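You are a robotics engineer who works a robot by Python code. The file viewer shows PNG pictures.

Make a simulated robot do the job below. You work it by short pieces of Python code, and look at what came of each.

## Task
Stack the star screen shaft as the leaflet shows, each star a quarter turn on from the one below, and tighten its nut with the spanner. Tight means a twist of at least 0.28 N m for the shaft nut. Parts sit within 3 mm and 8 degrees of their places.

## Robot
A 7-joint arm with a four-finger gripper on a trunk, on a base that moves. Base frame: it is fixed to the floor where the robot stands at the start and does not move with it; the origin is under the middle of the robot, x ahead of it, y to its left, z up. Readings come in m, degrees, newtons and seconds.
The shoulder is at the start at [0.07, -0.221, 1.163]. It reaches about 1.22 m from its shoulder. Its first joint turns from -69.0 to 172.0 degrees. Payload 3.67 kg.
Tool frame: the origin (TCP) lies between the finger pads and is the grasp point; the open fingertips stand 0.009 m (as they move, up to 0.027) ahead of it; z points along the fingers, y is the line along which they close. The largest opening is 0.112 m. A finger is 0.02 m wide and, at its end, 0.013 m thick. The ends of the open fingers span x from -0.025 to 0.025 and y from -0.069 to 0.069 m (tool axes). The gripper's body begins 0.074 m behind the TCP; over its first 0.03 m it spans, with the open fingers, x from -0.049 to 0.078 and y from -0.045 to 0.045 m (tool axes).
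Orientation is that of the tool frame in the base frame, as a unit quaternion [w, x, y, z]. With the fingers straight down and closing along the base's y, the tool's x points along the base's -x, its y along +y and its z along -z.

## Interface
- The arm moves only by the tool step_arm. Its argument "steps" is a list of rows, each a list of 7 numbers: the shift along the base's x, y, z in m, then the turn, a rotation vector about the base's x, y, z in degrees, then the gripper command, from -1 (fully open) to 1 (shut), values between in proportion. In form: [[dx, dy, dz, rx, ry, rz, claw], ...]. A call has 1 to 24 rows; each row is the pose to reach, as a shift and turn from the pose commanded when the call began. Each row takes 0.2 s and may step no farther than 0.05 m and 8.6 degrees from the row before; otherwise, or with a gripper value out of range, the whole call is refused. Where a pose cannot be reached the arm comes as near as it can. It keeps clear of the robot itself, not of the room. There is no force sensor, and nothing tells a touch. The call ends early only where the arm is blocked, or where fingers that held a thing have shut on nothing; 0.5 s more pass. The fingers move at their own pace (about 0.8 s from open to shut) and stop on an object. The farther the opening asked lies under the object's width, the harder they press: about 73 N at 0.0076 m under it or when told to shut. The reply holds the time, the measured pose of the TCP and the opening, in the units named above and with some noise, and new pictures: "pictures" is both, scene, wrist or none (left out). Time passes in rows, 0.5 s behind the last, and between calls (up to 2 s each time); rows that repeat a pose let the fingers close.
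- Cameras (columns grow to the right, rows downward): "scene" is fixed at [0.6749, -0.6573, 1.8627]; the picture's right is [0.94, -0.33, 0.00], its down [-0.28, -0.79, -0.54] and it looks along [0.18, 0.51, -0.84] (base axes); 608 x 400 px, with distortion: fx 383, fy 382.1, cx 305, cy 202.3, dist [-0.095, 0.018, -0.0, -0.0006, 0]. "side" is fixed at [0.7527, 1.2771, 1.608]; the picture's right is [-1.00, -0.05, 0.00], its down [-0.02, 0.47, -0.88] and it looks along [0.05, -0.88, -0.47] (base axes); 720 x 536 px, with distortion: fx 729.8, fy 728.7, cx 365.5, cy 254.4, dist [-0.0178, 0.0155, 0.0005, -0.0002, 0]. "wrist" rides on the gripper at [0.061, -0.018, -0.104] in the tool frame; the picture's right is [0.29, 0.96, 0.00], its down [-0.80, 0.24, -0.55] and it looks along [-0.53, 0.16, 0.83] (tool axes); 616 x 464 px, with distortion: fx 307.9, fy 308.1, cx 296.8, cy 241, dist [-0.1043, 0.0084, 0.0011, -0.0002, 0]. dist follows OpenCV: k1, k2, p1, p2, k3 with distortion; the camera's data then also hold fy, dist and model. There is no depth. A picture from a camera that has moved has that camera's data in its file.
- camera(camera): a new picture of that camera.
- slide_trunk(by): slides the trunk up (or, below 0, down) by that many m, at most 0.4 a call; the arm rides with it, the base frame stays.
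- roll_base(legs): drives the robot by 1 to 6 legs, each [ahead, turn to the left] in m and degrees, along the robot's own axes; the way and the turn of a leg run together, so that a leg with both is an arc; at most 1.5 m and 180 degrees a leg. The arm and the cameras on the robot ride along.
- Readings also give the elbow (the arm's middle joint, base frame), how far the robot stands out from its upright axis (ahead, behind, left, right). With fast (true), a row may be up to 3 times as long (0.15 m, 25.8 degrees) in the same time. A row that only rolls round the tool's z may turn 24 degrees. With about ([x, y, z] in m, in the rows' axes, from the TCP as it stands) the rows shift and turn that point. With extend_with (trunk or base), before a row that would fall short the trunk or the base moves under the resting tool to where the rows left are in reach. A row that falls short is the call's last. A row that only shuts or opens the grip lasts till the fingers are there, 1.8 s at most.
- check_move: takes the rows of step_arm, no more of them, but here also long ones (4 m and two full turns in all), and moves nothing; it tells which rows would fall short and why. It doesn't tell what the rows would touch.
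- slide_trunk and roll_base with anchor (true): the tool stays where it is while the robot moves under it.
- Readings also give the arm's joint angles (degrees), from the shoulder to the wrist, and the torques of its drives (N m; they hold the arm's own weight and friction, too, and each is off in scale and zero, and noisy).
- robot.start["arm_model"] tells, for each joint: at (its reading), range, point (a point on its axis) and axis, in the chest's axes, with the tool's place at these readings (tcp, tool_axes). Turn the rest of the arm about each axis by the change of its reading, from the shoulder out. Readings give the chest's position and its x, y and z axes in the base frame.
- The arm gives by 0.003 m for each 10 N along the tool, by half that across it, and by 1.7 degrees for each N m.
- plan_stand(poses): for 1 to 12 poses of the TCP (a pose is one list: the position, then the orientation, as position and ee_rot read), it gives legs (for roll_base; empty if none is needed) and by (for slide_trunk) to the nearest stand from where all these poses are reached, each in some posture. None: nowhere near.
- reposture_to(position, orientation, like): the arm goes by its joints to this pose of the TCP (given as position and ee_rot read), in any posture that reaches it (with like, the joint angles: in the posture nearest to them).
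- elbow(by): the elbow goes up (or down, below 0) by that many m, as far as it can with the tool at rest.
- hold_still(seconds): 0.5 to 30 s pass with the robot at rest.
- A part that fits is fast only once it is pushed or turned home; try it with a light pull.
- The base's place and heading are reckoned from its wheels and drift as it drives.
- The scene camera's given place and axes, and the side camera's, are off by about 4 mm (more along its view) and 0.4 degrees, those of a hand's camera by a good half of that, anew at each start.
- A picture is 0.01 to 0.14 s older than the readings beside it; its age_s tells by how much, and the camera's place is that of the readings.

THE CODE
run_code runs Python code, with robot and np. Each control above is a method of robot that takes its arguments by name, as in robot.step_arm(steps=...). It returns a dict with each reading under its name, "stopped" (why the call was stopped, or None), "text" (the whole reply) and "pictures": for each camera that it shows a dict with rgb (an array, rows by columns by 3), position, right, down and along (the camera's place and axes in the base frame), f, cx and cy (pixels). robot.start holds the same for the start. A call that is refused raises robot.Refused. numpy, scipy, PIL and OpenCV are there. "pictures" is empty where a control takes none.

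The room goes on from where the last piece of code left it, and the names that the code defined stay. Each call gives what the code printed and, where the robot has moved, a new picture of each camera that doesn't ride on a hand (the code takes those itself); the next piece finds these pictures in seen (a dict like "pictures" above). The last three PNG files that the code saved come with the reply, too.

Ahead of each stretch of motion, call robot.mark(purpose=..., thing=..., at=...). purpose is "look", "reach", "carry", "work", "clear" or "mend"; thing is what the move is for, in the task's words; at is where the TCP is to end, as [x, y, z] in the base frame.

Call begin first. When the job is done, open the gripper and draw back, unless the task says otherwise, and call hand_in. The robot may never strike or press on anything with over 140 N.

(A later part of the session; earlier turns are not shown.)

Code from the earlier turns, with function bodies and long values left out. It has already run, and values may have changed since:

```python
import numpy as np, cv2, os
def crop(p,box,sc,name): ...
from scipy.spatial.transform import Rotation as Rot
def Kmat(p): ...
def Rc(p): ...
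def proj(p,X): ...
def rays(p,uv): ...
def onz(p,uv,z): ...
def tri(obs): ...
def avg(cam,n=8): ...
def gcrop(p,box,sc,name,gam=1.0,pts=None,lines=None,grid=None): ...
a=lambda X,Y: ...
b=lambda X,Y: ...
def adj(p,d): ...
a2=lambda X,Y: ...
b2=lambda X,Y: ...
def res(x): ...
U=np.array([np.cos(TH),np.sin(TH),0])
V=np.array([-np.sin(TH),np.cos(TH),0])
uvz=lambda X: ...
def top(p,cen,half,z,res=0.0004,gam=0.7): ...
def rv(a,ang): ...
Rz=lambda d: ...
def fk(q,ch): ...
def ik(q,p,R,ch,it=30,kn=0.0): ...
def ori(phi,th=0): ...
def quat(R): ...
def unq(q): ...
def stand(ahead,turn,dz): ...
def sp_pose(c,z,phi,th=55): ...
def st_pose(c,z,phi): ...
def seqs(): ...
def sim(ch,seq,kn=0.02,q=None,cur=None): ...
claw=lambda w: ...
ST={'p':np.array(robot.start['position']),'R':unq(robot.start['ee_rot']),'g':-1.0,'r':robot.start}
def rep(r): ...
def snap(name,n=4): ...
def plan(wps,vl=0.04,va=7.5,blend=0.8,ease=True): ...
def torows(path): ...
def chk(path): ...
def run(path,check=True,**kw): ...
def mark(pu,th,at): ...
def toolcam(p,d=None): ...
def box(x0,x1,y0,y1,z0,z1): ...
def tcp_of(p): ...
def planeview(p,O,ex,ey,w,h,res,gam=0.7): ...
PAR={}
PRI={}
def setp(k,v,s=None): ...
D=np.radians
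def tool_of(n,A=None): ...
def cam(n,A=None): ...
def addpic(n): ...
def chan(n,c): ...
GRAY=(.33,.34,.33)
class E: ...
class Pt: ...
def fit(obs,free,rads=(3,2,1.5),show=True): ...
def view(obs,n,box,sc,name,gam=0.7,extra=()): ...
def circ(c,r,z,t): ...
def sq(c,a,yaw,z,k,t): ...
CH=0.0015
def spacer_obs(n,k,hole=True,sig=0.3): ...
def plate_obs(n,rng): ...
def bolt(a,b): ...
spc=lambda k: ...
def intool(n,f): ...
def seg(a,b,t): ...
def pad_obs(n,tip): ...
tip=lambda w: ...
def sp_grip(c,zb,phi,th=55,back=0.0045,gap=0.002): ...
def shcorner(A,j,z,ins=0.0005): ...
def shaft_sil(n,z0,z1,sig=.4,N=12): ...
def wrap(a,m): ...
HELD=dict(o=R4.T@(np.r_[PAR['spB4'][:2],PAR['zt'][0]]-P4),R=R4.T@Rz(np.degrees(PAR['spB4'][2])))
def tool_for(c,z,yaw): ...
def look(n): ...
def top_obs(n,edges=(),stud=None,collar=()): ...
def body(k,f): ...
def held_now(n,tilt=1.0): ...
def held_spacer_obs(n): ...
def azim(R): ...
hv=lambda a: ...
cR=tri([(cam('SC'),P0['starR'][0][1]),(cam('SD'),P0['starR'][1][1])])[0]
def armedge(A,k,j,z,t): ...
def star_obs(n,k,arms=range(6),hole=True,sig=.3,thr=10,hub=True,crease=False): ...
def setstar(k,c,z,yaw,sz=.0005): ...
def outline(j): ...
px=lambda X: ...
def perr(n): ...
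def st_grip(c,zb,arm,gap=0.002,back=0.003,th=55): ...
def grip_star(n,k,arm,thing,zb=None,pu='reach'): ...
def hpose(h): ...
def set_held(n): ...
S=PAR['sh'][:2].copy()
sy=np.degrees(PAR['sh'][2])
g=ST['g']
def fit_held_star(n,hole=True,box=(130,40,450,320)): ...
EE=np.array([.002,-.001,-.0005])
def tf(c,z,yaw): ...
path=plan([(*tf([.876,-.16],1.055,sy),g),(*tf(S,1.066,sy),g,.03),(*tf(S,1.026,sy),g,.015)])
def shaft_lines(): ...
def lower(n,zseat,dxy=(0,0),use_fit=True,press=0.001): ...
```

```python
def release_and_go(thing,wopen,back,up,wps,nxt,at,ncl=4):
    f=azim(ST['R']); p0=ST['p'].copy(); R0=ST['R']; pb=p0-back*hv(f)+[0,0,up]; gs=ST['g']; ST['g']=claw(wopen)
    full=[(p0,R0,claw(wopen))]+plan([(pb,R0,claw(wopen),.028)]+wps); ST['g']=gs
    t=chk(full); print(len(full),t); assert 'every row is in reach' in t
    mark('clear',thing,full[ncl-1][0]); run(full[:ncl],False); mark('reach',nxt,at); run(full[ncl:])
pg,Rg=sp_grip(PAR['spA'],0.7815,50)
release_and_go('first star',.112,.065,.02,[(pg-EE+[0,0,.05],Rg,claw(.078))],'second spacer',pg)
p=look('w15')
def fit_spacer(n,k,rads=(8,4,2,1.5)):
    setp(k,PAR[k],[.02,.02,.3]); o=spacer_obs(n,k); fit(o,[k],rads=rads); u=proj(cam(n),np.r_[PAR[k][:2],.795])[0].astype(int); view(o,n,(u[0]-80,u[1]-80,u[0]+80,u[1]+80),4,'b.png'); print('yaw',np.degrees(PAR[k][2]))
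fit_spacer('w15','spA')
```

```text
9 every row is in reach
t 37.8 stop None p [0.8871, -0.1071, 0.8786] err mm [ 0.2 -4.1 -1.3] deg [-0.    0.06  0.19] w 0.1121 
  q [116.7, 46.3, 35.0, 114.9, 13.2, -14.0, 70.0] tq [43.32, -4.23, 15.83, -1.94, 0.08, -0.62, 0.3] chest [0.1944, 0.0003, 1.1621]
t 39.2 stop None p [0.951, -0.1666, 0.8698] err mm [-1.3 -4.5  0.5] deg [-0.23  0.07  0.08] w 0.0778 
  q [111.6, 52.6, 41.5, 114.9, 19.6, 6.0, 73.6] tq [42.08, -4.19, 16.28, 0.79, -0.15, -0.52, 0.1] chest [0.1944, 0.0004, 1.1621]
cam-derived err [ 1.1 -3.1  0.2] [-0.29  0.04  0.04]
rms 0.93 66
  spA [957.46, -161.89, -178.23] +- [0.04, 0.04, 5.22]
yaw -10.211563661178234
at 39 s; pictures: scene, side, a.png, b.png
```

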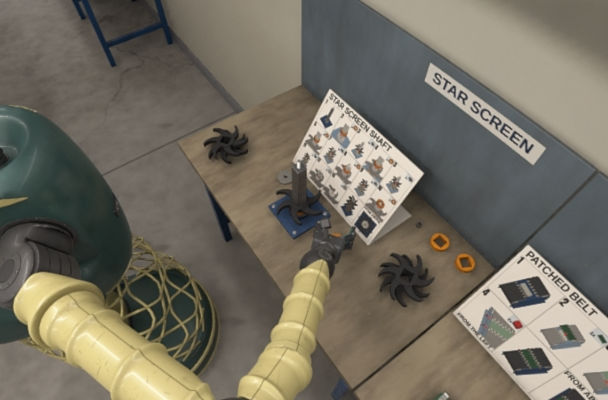

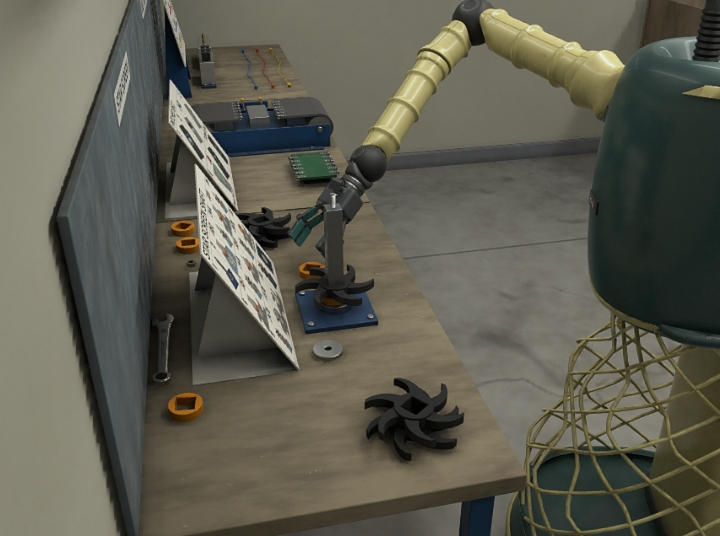

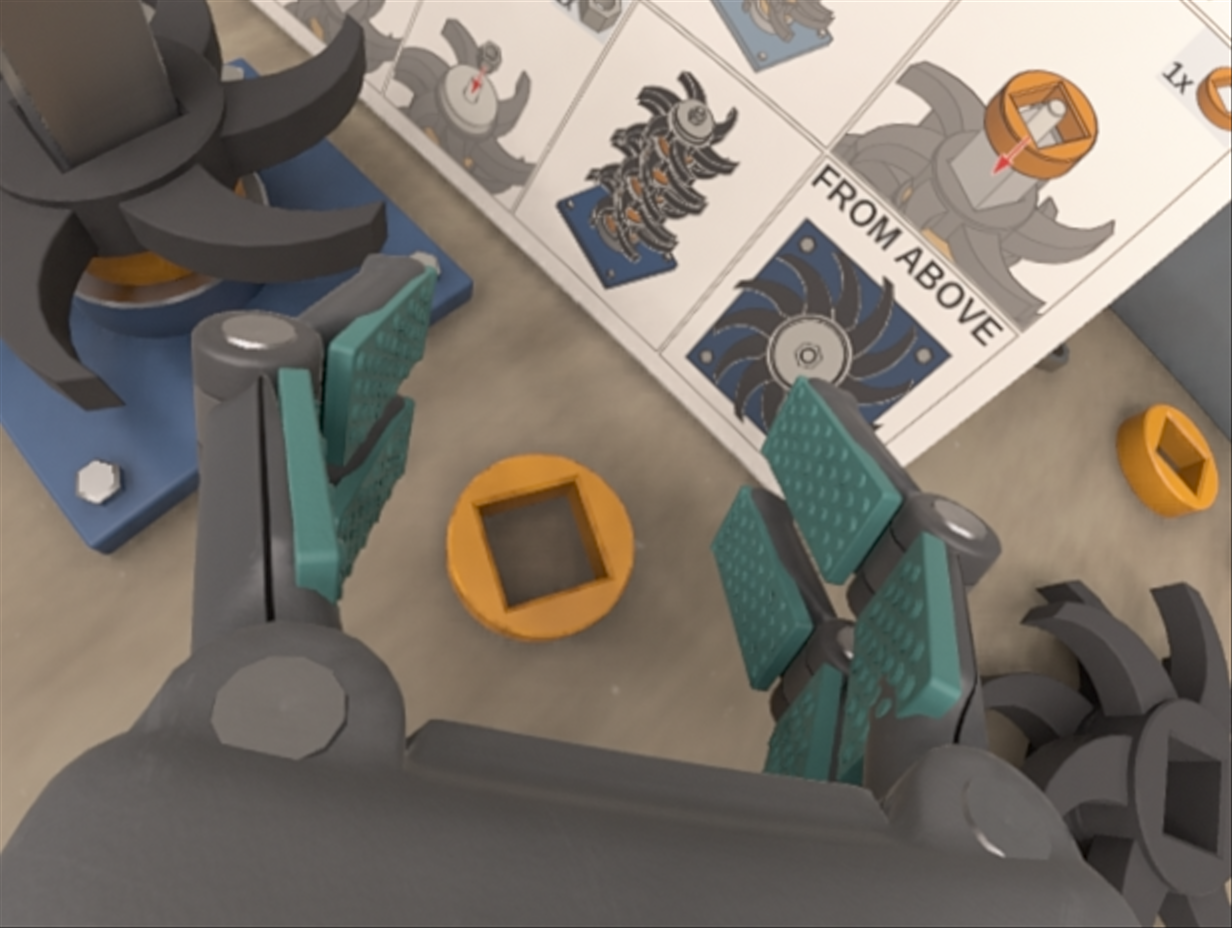

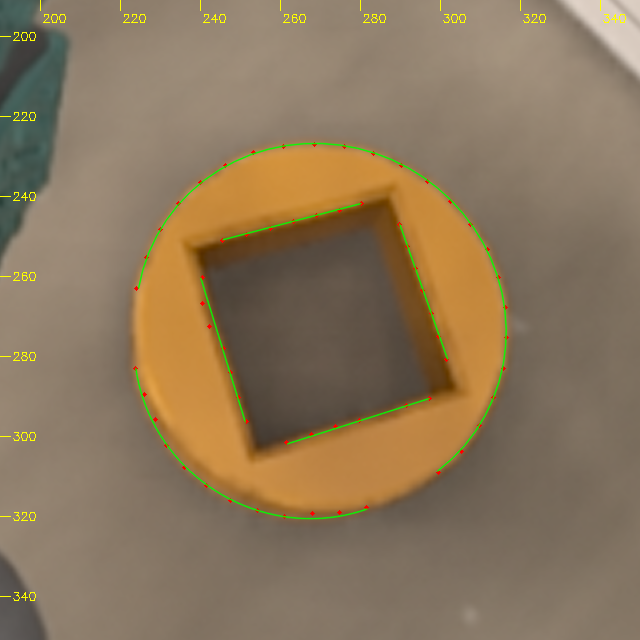

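```python
def grip_spacer(n,k,phi,thing,th=55):
    e,Re=perr(n); pg,Rg=sp_grip(PAR[k],0.7815,phi,th); mark('reach',thing,pg); pg=pg-e; Rg=Re.T@Rg; g=ST['g']
    run(plan([(pg+[0,0,.02],Rg,g,.025),(pg,Rg,g,.013)],blend=.5)+[(pg,Rg,claw(.051))])
def held_from_table(n,k):
    setp('h',[*PAR[k][:2],PAR['zt'][0],PAR[k][2],0,0],[.01,.01,.002,.2,1e-4,1e-4]); oh=held_spacer_obs(n); fit(oh,['h'],rads=(6,3,1.5)); set_held(n); view(oh,n,(200,170,360,330),4,'b.png')
grip_spacer('w15','spA',50,'second spacer'); p=look('w16'); held_from_table('w16','spA')
assert abs(ST['r']['gripper_width']-.058)<.002
g=ST['g']; y0=np.degrees(PAR['h'][3]); EE=np.array([.002,-.002,-.0015])
mark('carry','second spacer',tool_for(S,0.853,sy)[0])
path=plan([(*tf(PAR['h'],0.85,y0),g,.025),(*tf([.925,-.10],1.055,sy-3),g),(*tf(S,1.066,sy),g,.03),(*tf(S,1.025,sy),g,.015)]); print(len(path)); run(path); p=look('w17')
def check_spacer(n):
    held_now(n,.1); print('pred',(PAR['h']*1000).round(1)); oh=held_spacer_obs(n); fit(oh,['h']); view(oh,n,(190,170,360,380),4.5,'b.png',extra=shaft_lines())
check_spacer('w17')
```

```text
t 41.5 stop None p [0.9561, -0.1637, 0.8184] err mm [ 1.3 -3.1 -0.2] deg [ 0.01 -0.05  0.06] w 0.0575 
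  q [101.6, 53.7, 48.4, 112.1, 16.0, 6.6, 72.2] tq [42.17, -2.19, 17.21, 2.05, -0.28, -0.55, 0.0] chest [0.1944, 0.0003, 1.1621]
cam-derived err [ 0.6 -2.8  0.9] [-0.01 -0.12  0.07]
rms 1.08 75
  h [956.79, -161.26, 782.28, -181.83, -0.0, 0.01] +- [0.06, 0.04, 0.12, 3.91, 0.1, 0.1]
16
t 45.0 stop None p [0.8868, -0.0176, 1.0632] err mm [ 0.3 -4.3 -0.5] deg [ 0.17 -0.07  0.05] w 0.0575 
  q [136.2, 34.7, 33.1, 117.4, 25.4, -17.9, 78.6] tq [42.86, -5.44, 14.7, -6.49, 0.47, -0.36, 0.17] chest [0.1946, 0.0003, 1.1623]
cam-derived err [ 2.6 -2.5 -0.9] [ 0.21 -0.21  0.05]
pred [ 889.4  -13.2 1025.7  283.6    3.6   -3.7]
rms 1.02 67
  h [889.13, -13.36, 1026.02, 283.47, 1.39, -2.53] +- [0.05, 0.05, 0.11, 5.44, 1.66, 1.71]
at 45 s; pictures: scene, side, a.png, b.png
```

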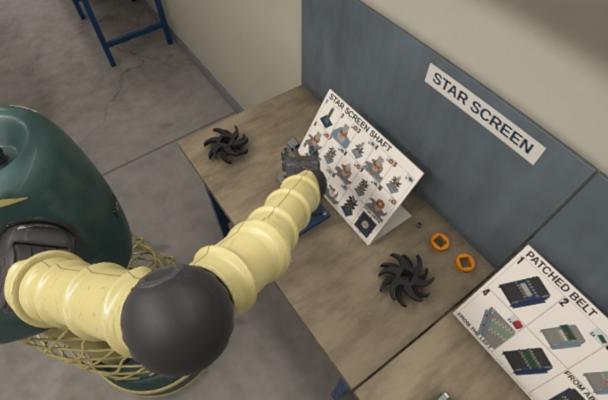

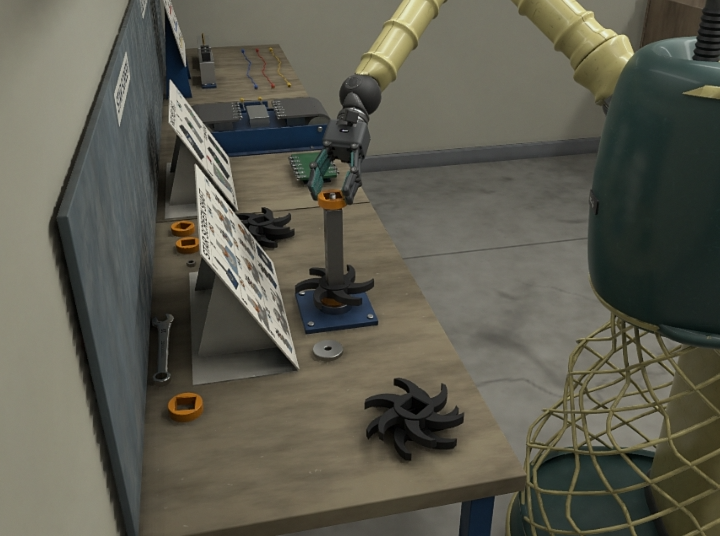

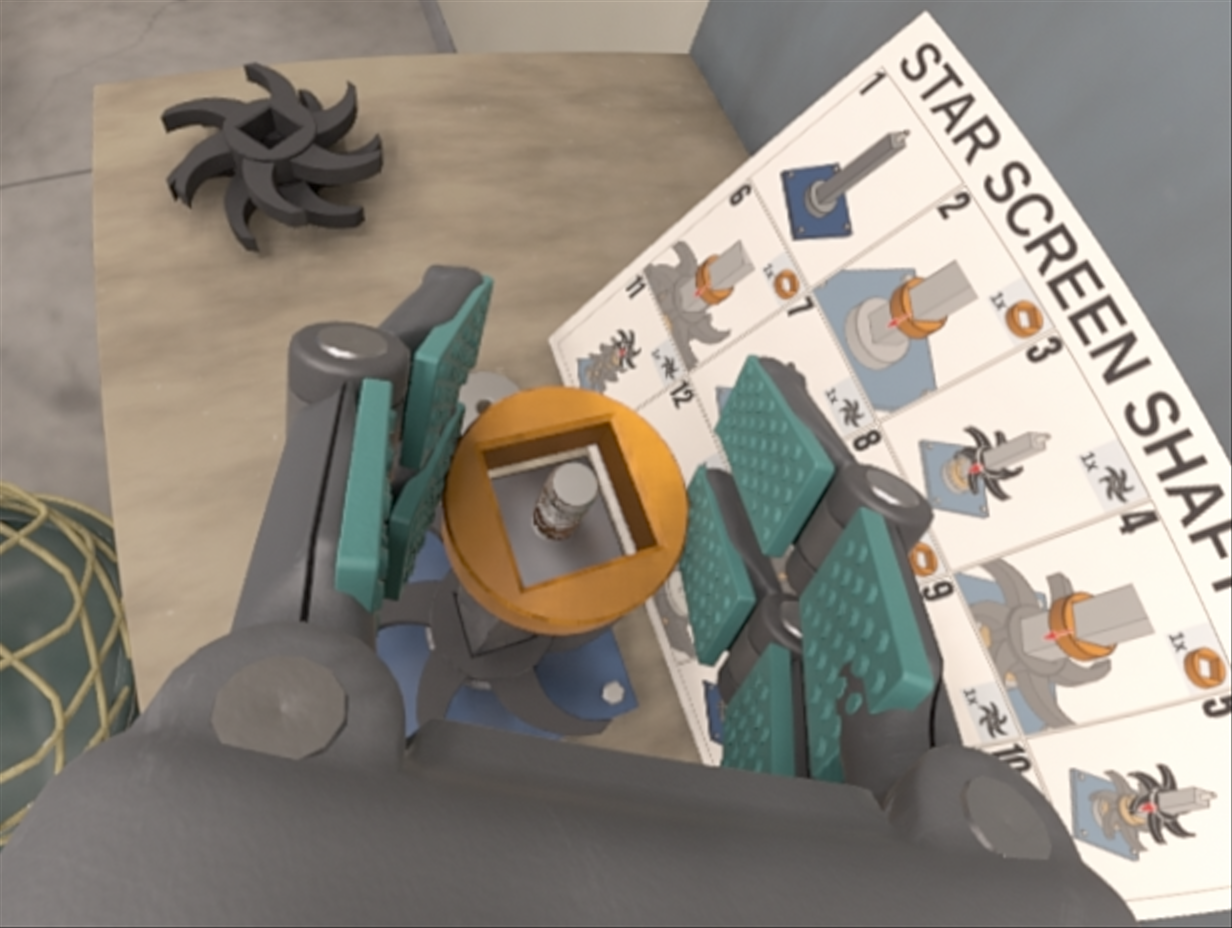

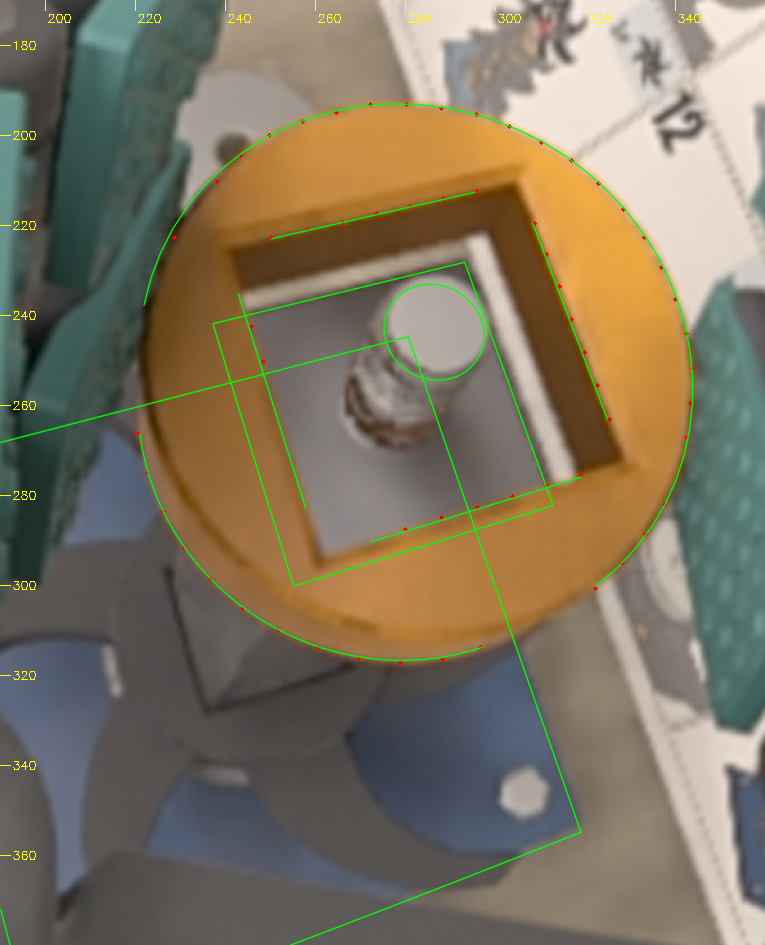

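```python
def stud_off(n,rads=(5,3,1.5)):
    setp('so',PAR['sh'][:2],[.004,.004]); o=[E(n,lambda A,t:circ(A['so'],.00505,A['zt'][0]+A['shd'][4],t),np.linspace(0,6.2,36),GRAY,-1,6)]
    fit(o,['so'],rads=rads,show=False); d=PAR['so']-PAR['sh'][:2]; print('stud offset mm',d*1000,len(o[0].t)); u=o[0].m.mean(0).astype(int); view(o,n,(u[0]-50,u[1]-40,u[0]+50,u[1]+60),6,'c.png'); return d
d=stud_off('w17'); assert np.linalg.norm(d)<.0015
ZS=[0.8112+i*0.0418 for i in range(5)]; ZR=[z+0.018 for z in ZS]
lower('w17',ZS[1],d); p=look('w18'); held_now('w18'); print(PAR['h']*1000)
# locate the right-hand pile from pictures already taken
setstar('sR2',cR,0.8055,39.5,.001); o=star_obs('w15','sR2',crease=True,hole=False)+star_obs('w12','sR2',crease=True,hole=False)+star_obs('SC','sR2',hole=False,sig=.5); fit(o,['sR2'],rads=(4,3,2,1.5)); view(o,'w15',(470,280,616,464),4,'b.png',.6);view(o,'SC',(370,245,440,315),10,'c.png',.6);
```

```text
stud offset mm [0.4838 0.9521] 36
shift [0.1749 1.523  0.0035] yaw 16.241360173512604 16.199226060096763
t 48.0 stop None p [0.888, -0.0169, 0.8892] err mm [ 1.4 -5.1 -0.5] deg [ 0.25 -0.22  0.1 ] w 0.0575 
  q [113.9, 38.6, 40.6, 114.9, 23.0, -8.9, 65.7] tq [40.33, -4.13, 11.81, 1.13, 0.07, -0.76, 0.24] chest [0.1941, 0.0001, 1.1624]
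cam-derived err [ 1.7 -2.4  1.6] [ 0.21 -0.25  0.23]
[888.3426 -11.7884 854.4994 285.9393   0.0428  -0.663 ]
rms 1.21 201
  sR2 [1105.52, -348.23, 804.84, 651.75, -0.02, -0.04] +- [0.12, 0.06, 0.07, 0.91, 0.1, 0.1]
at 48 s; pictures: scene, side, a.png, b.png, c.png
```

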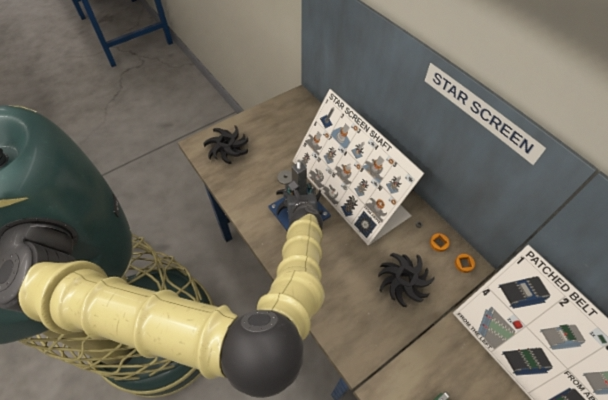

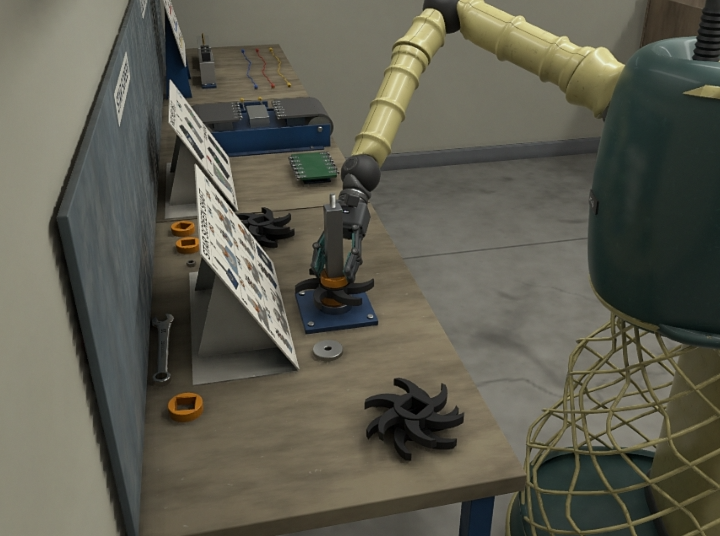

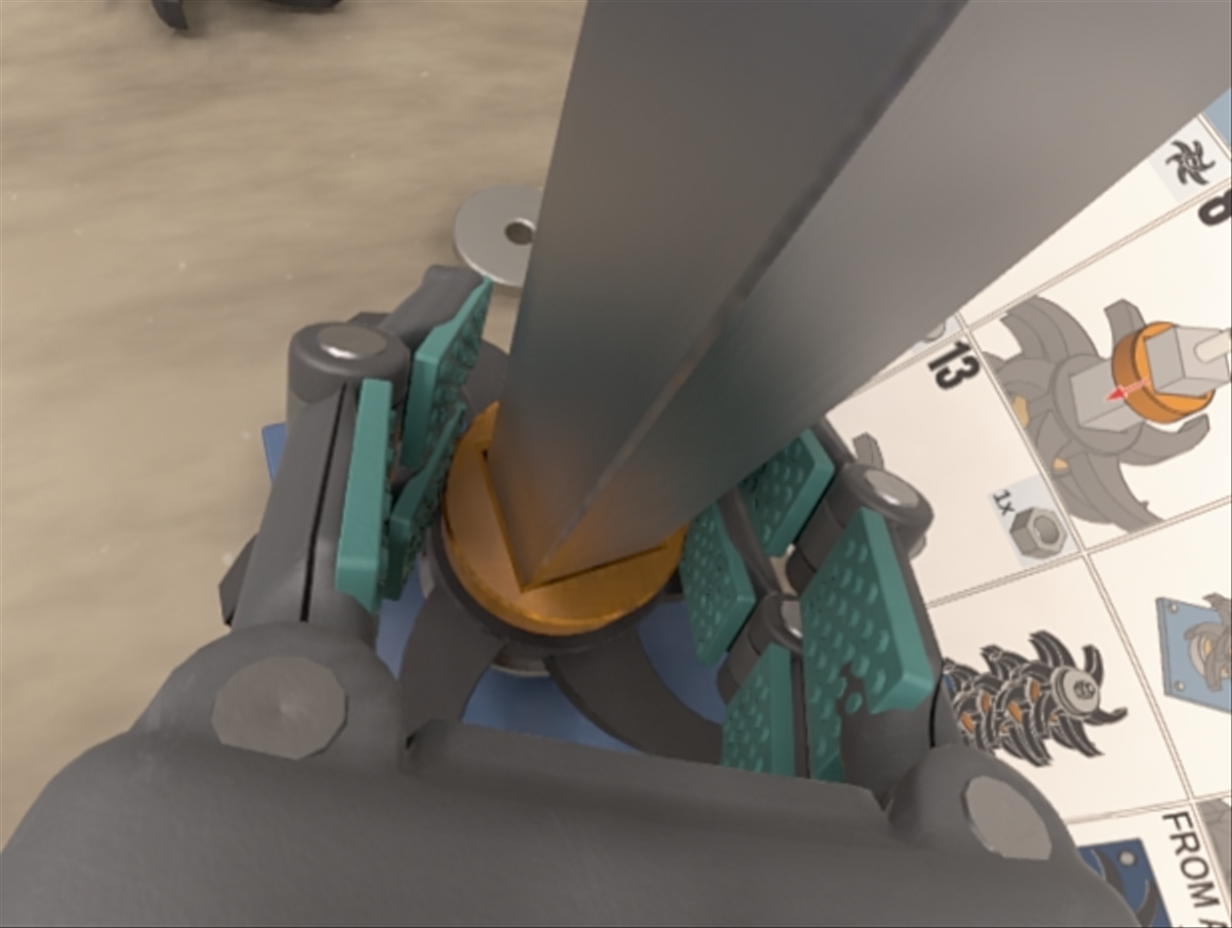

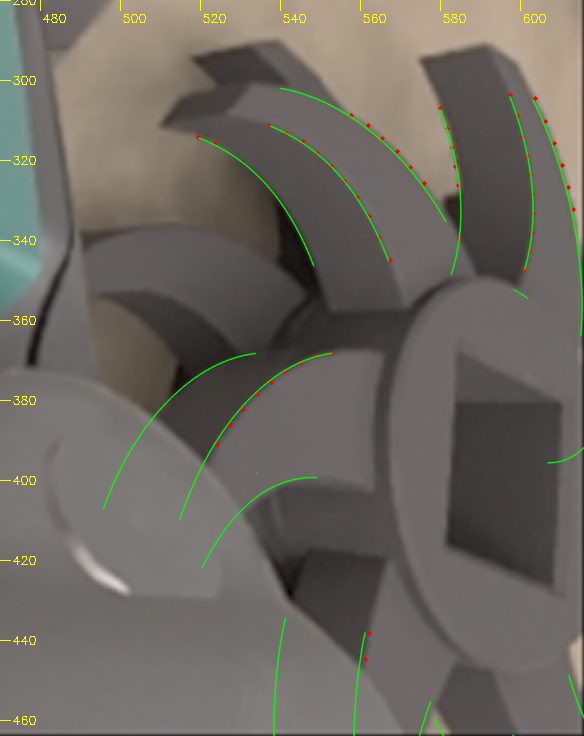

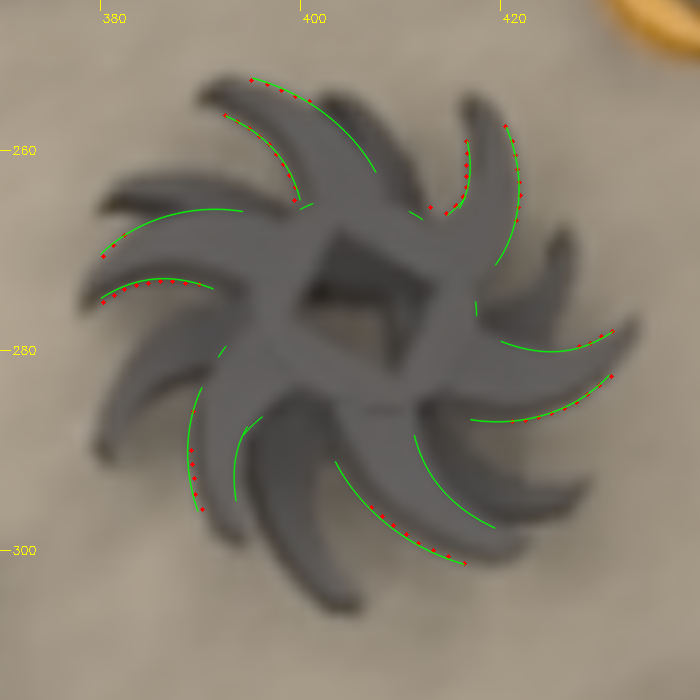

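```python
GW=0.101
pg,Rg=st_grip(PAR['sR2'],0.8055,np.degrees(PAR['sR2'][3])-180)
release_and_go('second spacer',.078,.075,.025,[(pg-EE+[0,0,.045],Rg,-1)],'second star',pg)
p=look('w19')
def fit_star(n,k,hole=False,rads=(8,4,2,1.5)):
    setstar(k,PAR[k],PAR[k][2],np.degrees(PAR[k][3]),.001); o=star_obs(n,k,crease=True,hole=hole); fit(o,[k],rads=rads); print('yaw',np.degrees(PAR[k][3]))
    view(o,n,(130,70,450,350),3.6,'b.png',.6,extra=[body(k,lambda A,t:sq([0,0],A['std'][4],0,A['std'][1]-CH,j,t))(PAR,np.linspace(-1,1,3)) for j in range(4)])
fit_star('w19','sR2')
```

```text
15 every row is in reach
t 49.5 stop None p [0.873, -0.0719, 0.9077] err mm [-0.7 -4.7 -0.9] deg [-0.13  0.01  0.14] w 0.078 
  q [119.5, 43.4, 35.3, 117.4, 17.3, -12.6, 69.6] tq [42.98, -3.93, 15.38, -1.66, 0.27, -0.62, 0.23] chest [0.1947, -0.0003, 1.1631]
t 52.2 stop None p [1.0901, -0.385, 0.8807] err mm [ 0.1 -1.8 -2. ] deg [ 0.09 -0.05 -0.08] w 0.1119 
  q [117.2, 52.0, 29.5, 91.4, 27.0, -11.2, 74.5] tq [45.81, -8.56, 15.55, -6.84, 0.36, -0.3, 0.22] chest [0.1947, -0.0003, 1.1633]
cam-derived err [ 2.1  0.6 -2.2] [ 0.08 -0.04  0.08]
rms 0.67 116
  sR2 [1106.66, -346.39, 805.82, 668.92, 0.01, -0.0] +- [0.06, 0.05, 0.17, 0.75, 0.1, 0.1]
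yaw 38.3262427540788
at 52 s; pictures: scene, side, a.png, b.png
```

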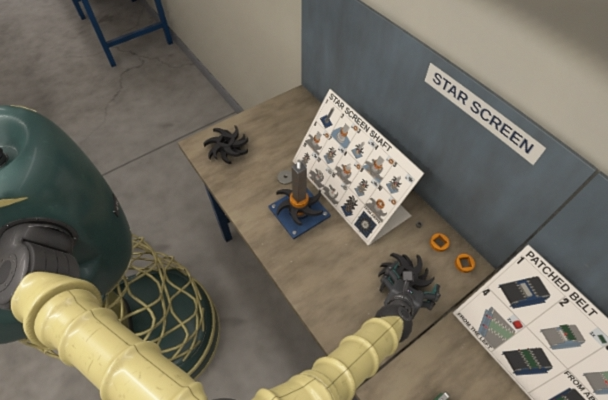

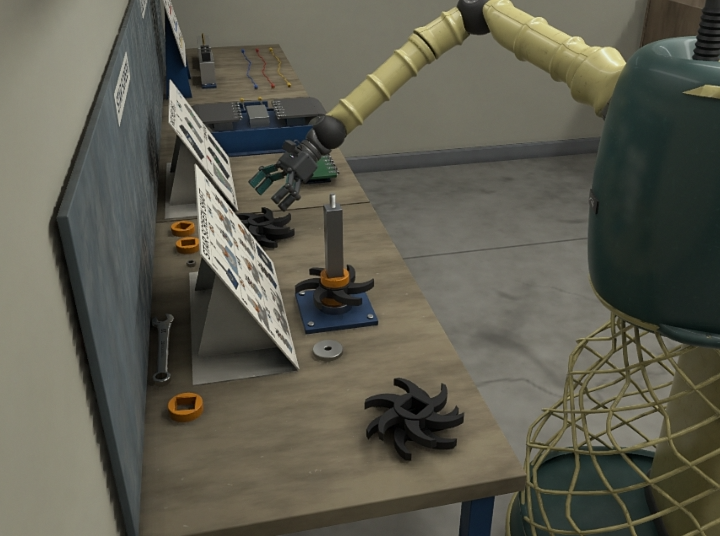

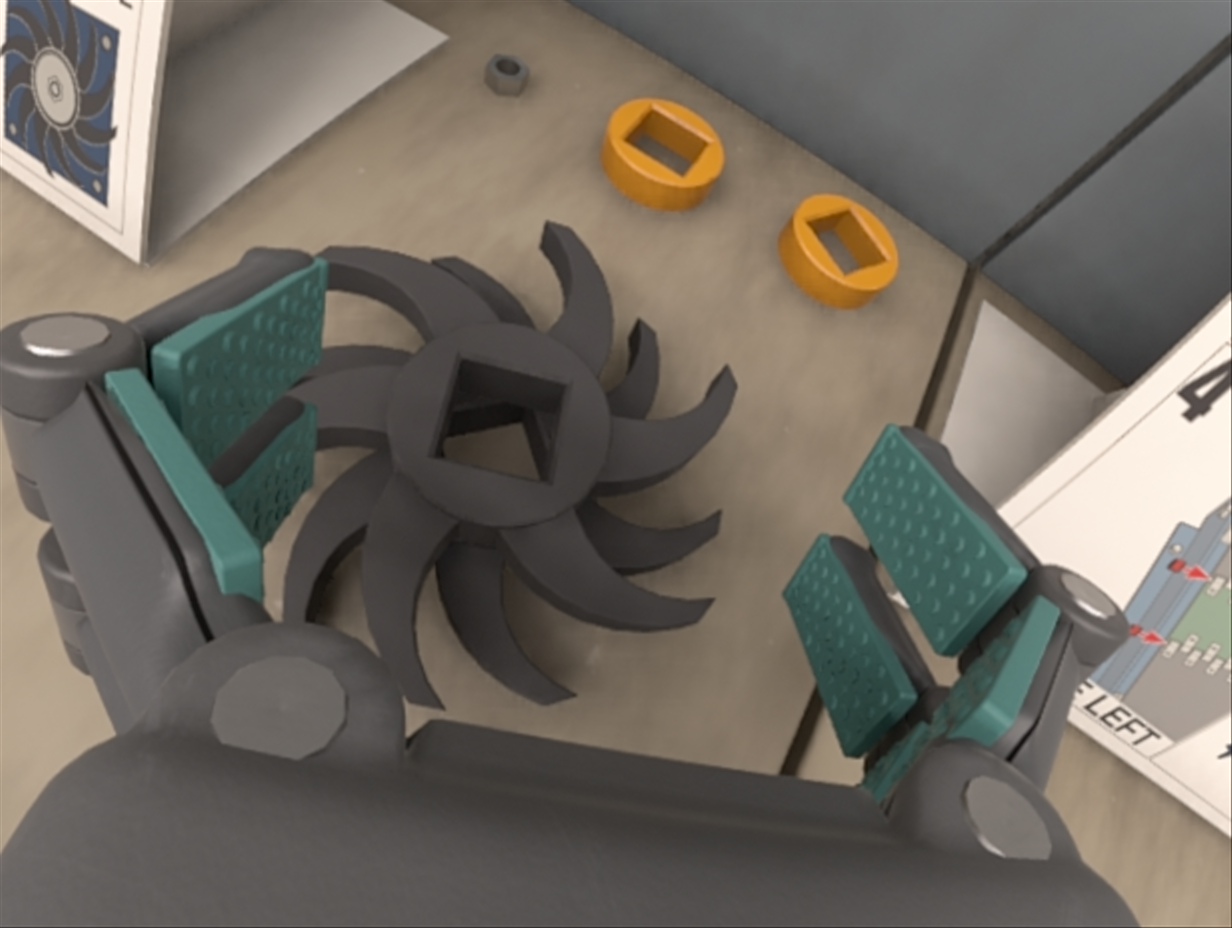

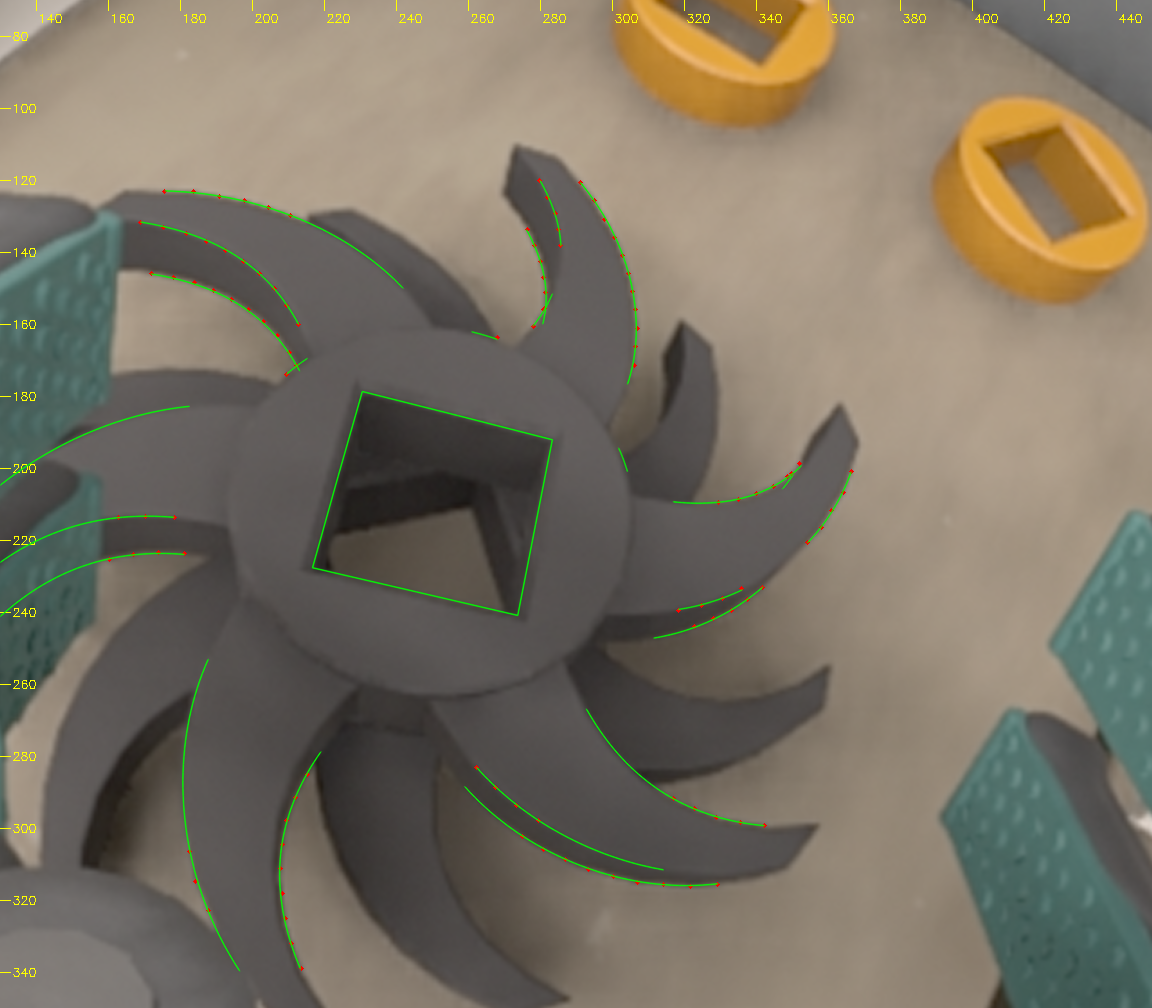

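```python
st_grip.__defaults__=(0.002,0.004,55)
grip_star('w19','sR2',-142,'second star',0.8052); p=look('w20')
def held_star_from(n,k):
    setstar('h',PAR[k],PAR[k][2],np.degrees(PAR[k][3]),.001); PRI['h'][1][4:]=D(1)
    oh=star_obs(n,'h',crease=True,hole=False); fit(oh,['h'],rads=(8,4,2,1.5)); set_held(n)
    view(oh,n,(130,40,450,320),3.6,'b.png',.6,extra=[body('h',lambda A,t:sq([0,0],A['std'][4],0,A['std'][1]-CH,j,t))(PAR,np.linspace(-1,1,3)) for j in range(4)]); print(HELD['o'])
held_star_from('w20','sR2')
```

```text
t 54.4 stop None p [1.0929, -0.3864, 0.8384] err mm [ 0.5 -2.8  0.3] deg [0.37 0.08 0.09] w 0.101 
  q [110.7, 52.6, 33.8, 88.5, 27.2, -12.2, 71.2] tq [46.01, -6.89, 15.92, -4.95, 0.52, -0.17, 0.11] chest [0.1944, -0.0006, 1.1634]
cam-derived err [ 1.4 -2.5 -0.4] [ 0.26 -0.03  0.02]
rms 0.74 122
  h [1106.07, -348.01, 805.15, 675.15, 0.71, 0.61] +- [0.06, 0.05, 0.12, 0.73, 1.03, 1.38]
[-0.0077 -0.0223  0.0459]
at 54 s; pictures: scene, side, a.png, b.png
```

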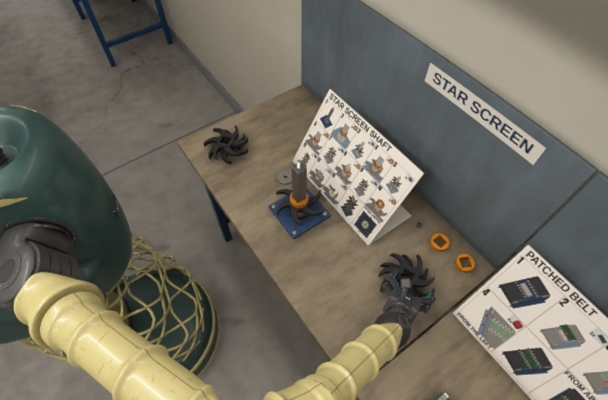

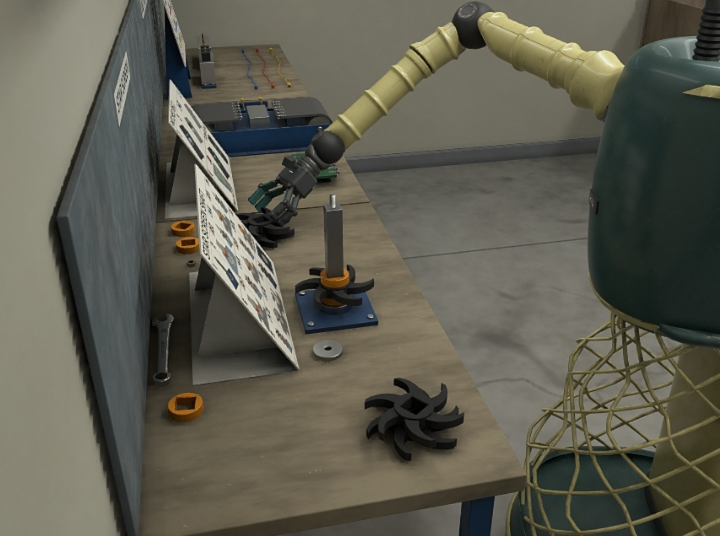

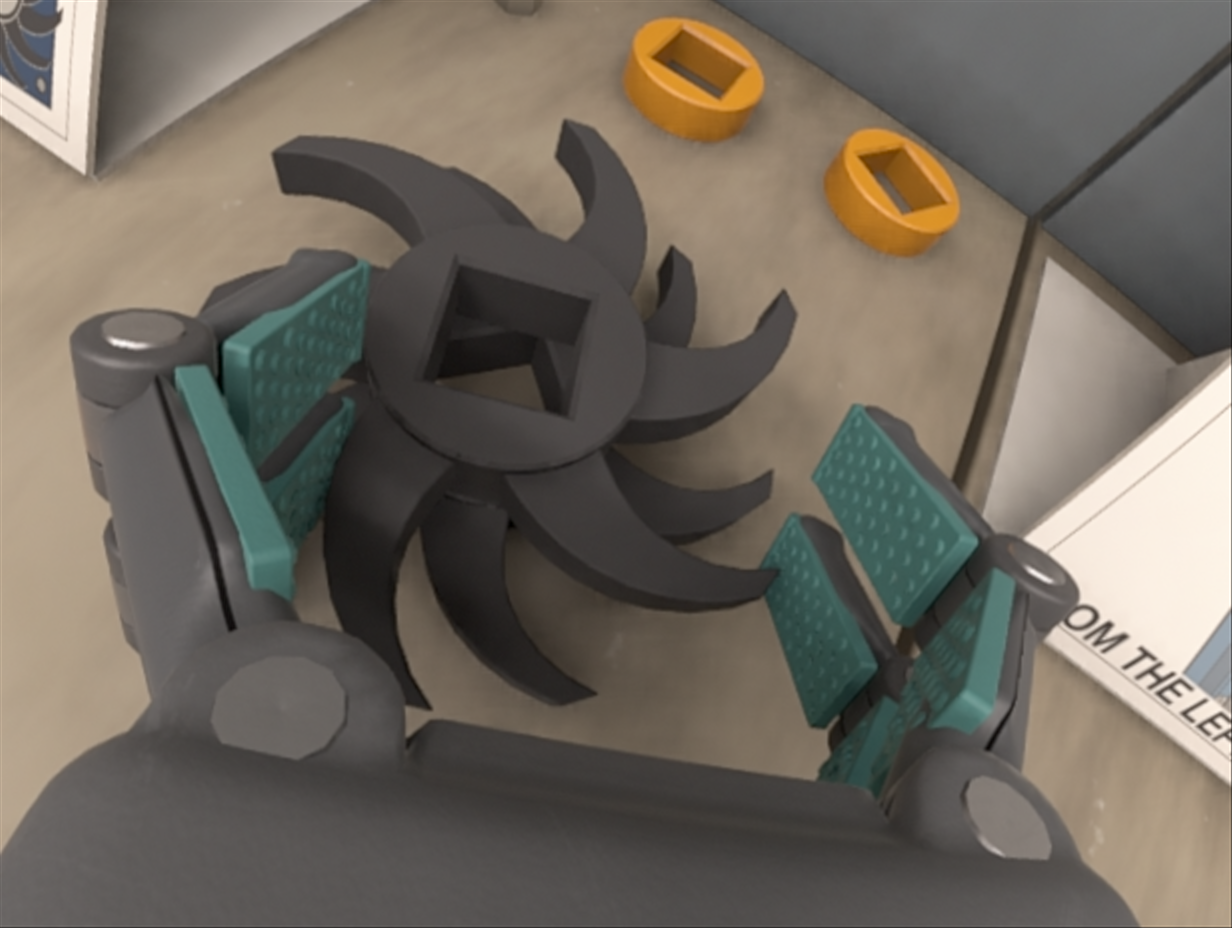

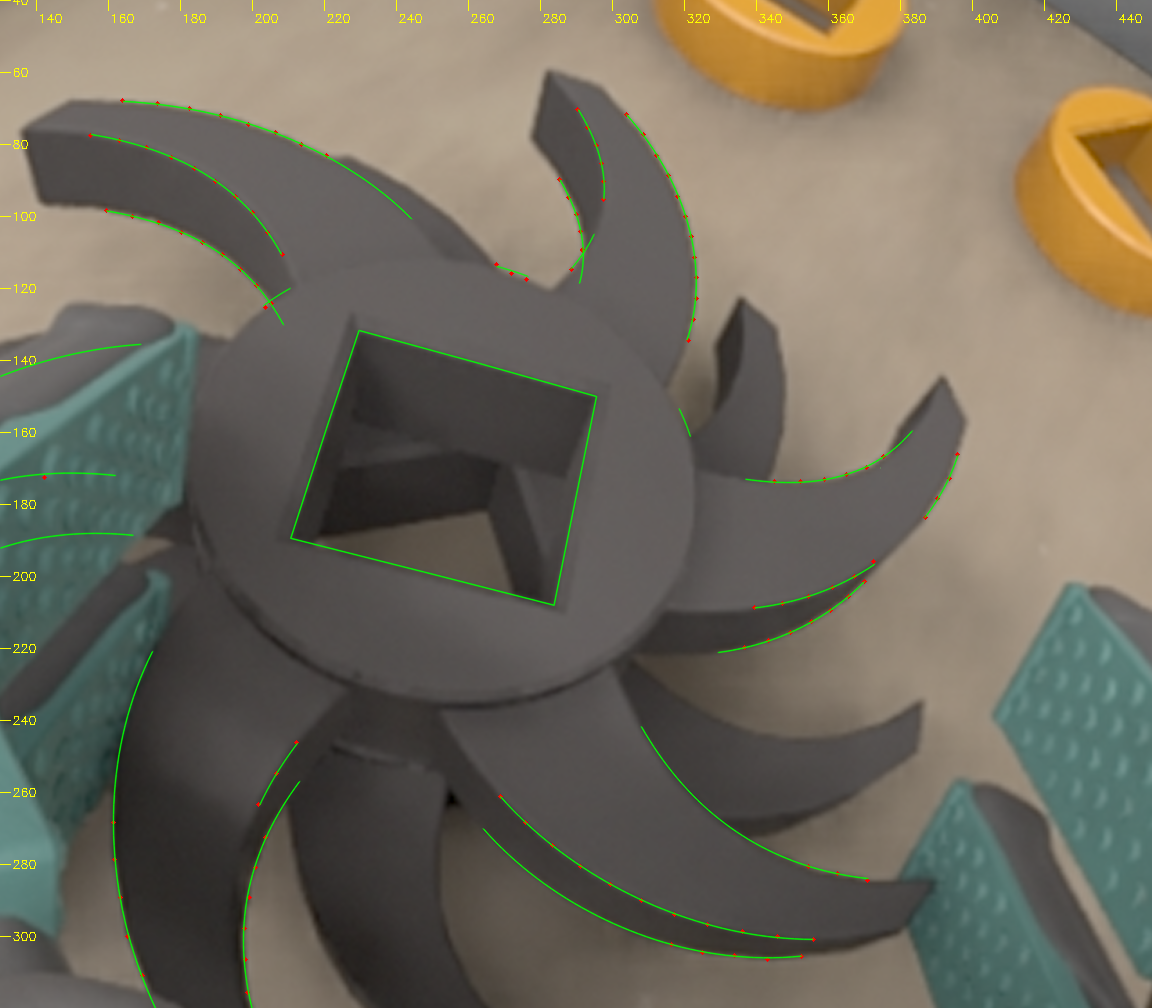

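```python
g=ST['g']; y0=np.degrees(PAR['h'][3]); UV=lambda u,v:(u*U+v*V)[:2]
mark('carry','second star',tool_for(S,ZR[1],sy+90)[0])
path=plan([(*tf(PAR['h'],0.84,y0),g,.02),(*tf(UV(.85,-.42),1.055,sy+80),g),(*tf(S,1.066,sy+90),g,.03),(*tf(S,1.025,sy+90),g,.015)]); print(len(path)); run(path); p=look('w21')
oh=fit_held_star('w21',False); d=stud_off('w21')
```

```text
20
t 59.0 stop None p [0.9177, -0.0391, 1.0579] err mm [ 0.5 -2.3 -1.2] deg [-0.09  0.29 -0.17] w 0.101 
  q [129.5, 29.9, 33.4, 99.3, 13.3, -52.3, 72.2] tq [50.85, -3.28, 13.56, -8.98, 1.35, -0.65, 0.23] chest [0.1945, -0.0002, 1.1631]
cam-derived err [ 1.3 -0.9 -2.3] [-0.01  0.1  -0.18]
pred [ 888.   -11.7 1024.3 1850.3   -0.2    1.7]
rms 0.86 135
  h [887.96, -11.48, 1023.94, 1848.74, -0.31, 2.29] +- [0.03, 0.07, 0.1, 0.74, 1.26, 1.09]
stud offset mm [0.1982 0.6827] 36
at 59 s; pictures: scene, side, a.png, b.png, c.png
```

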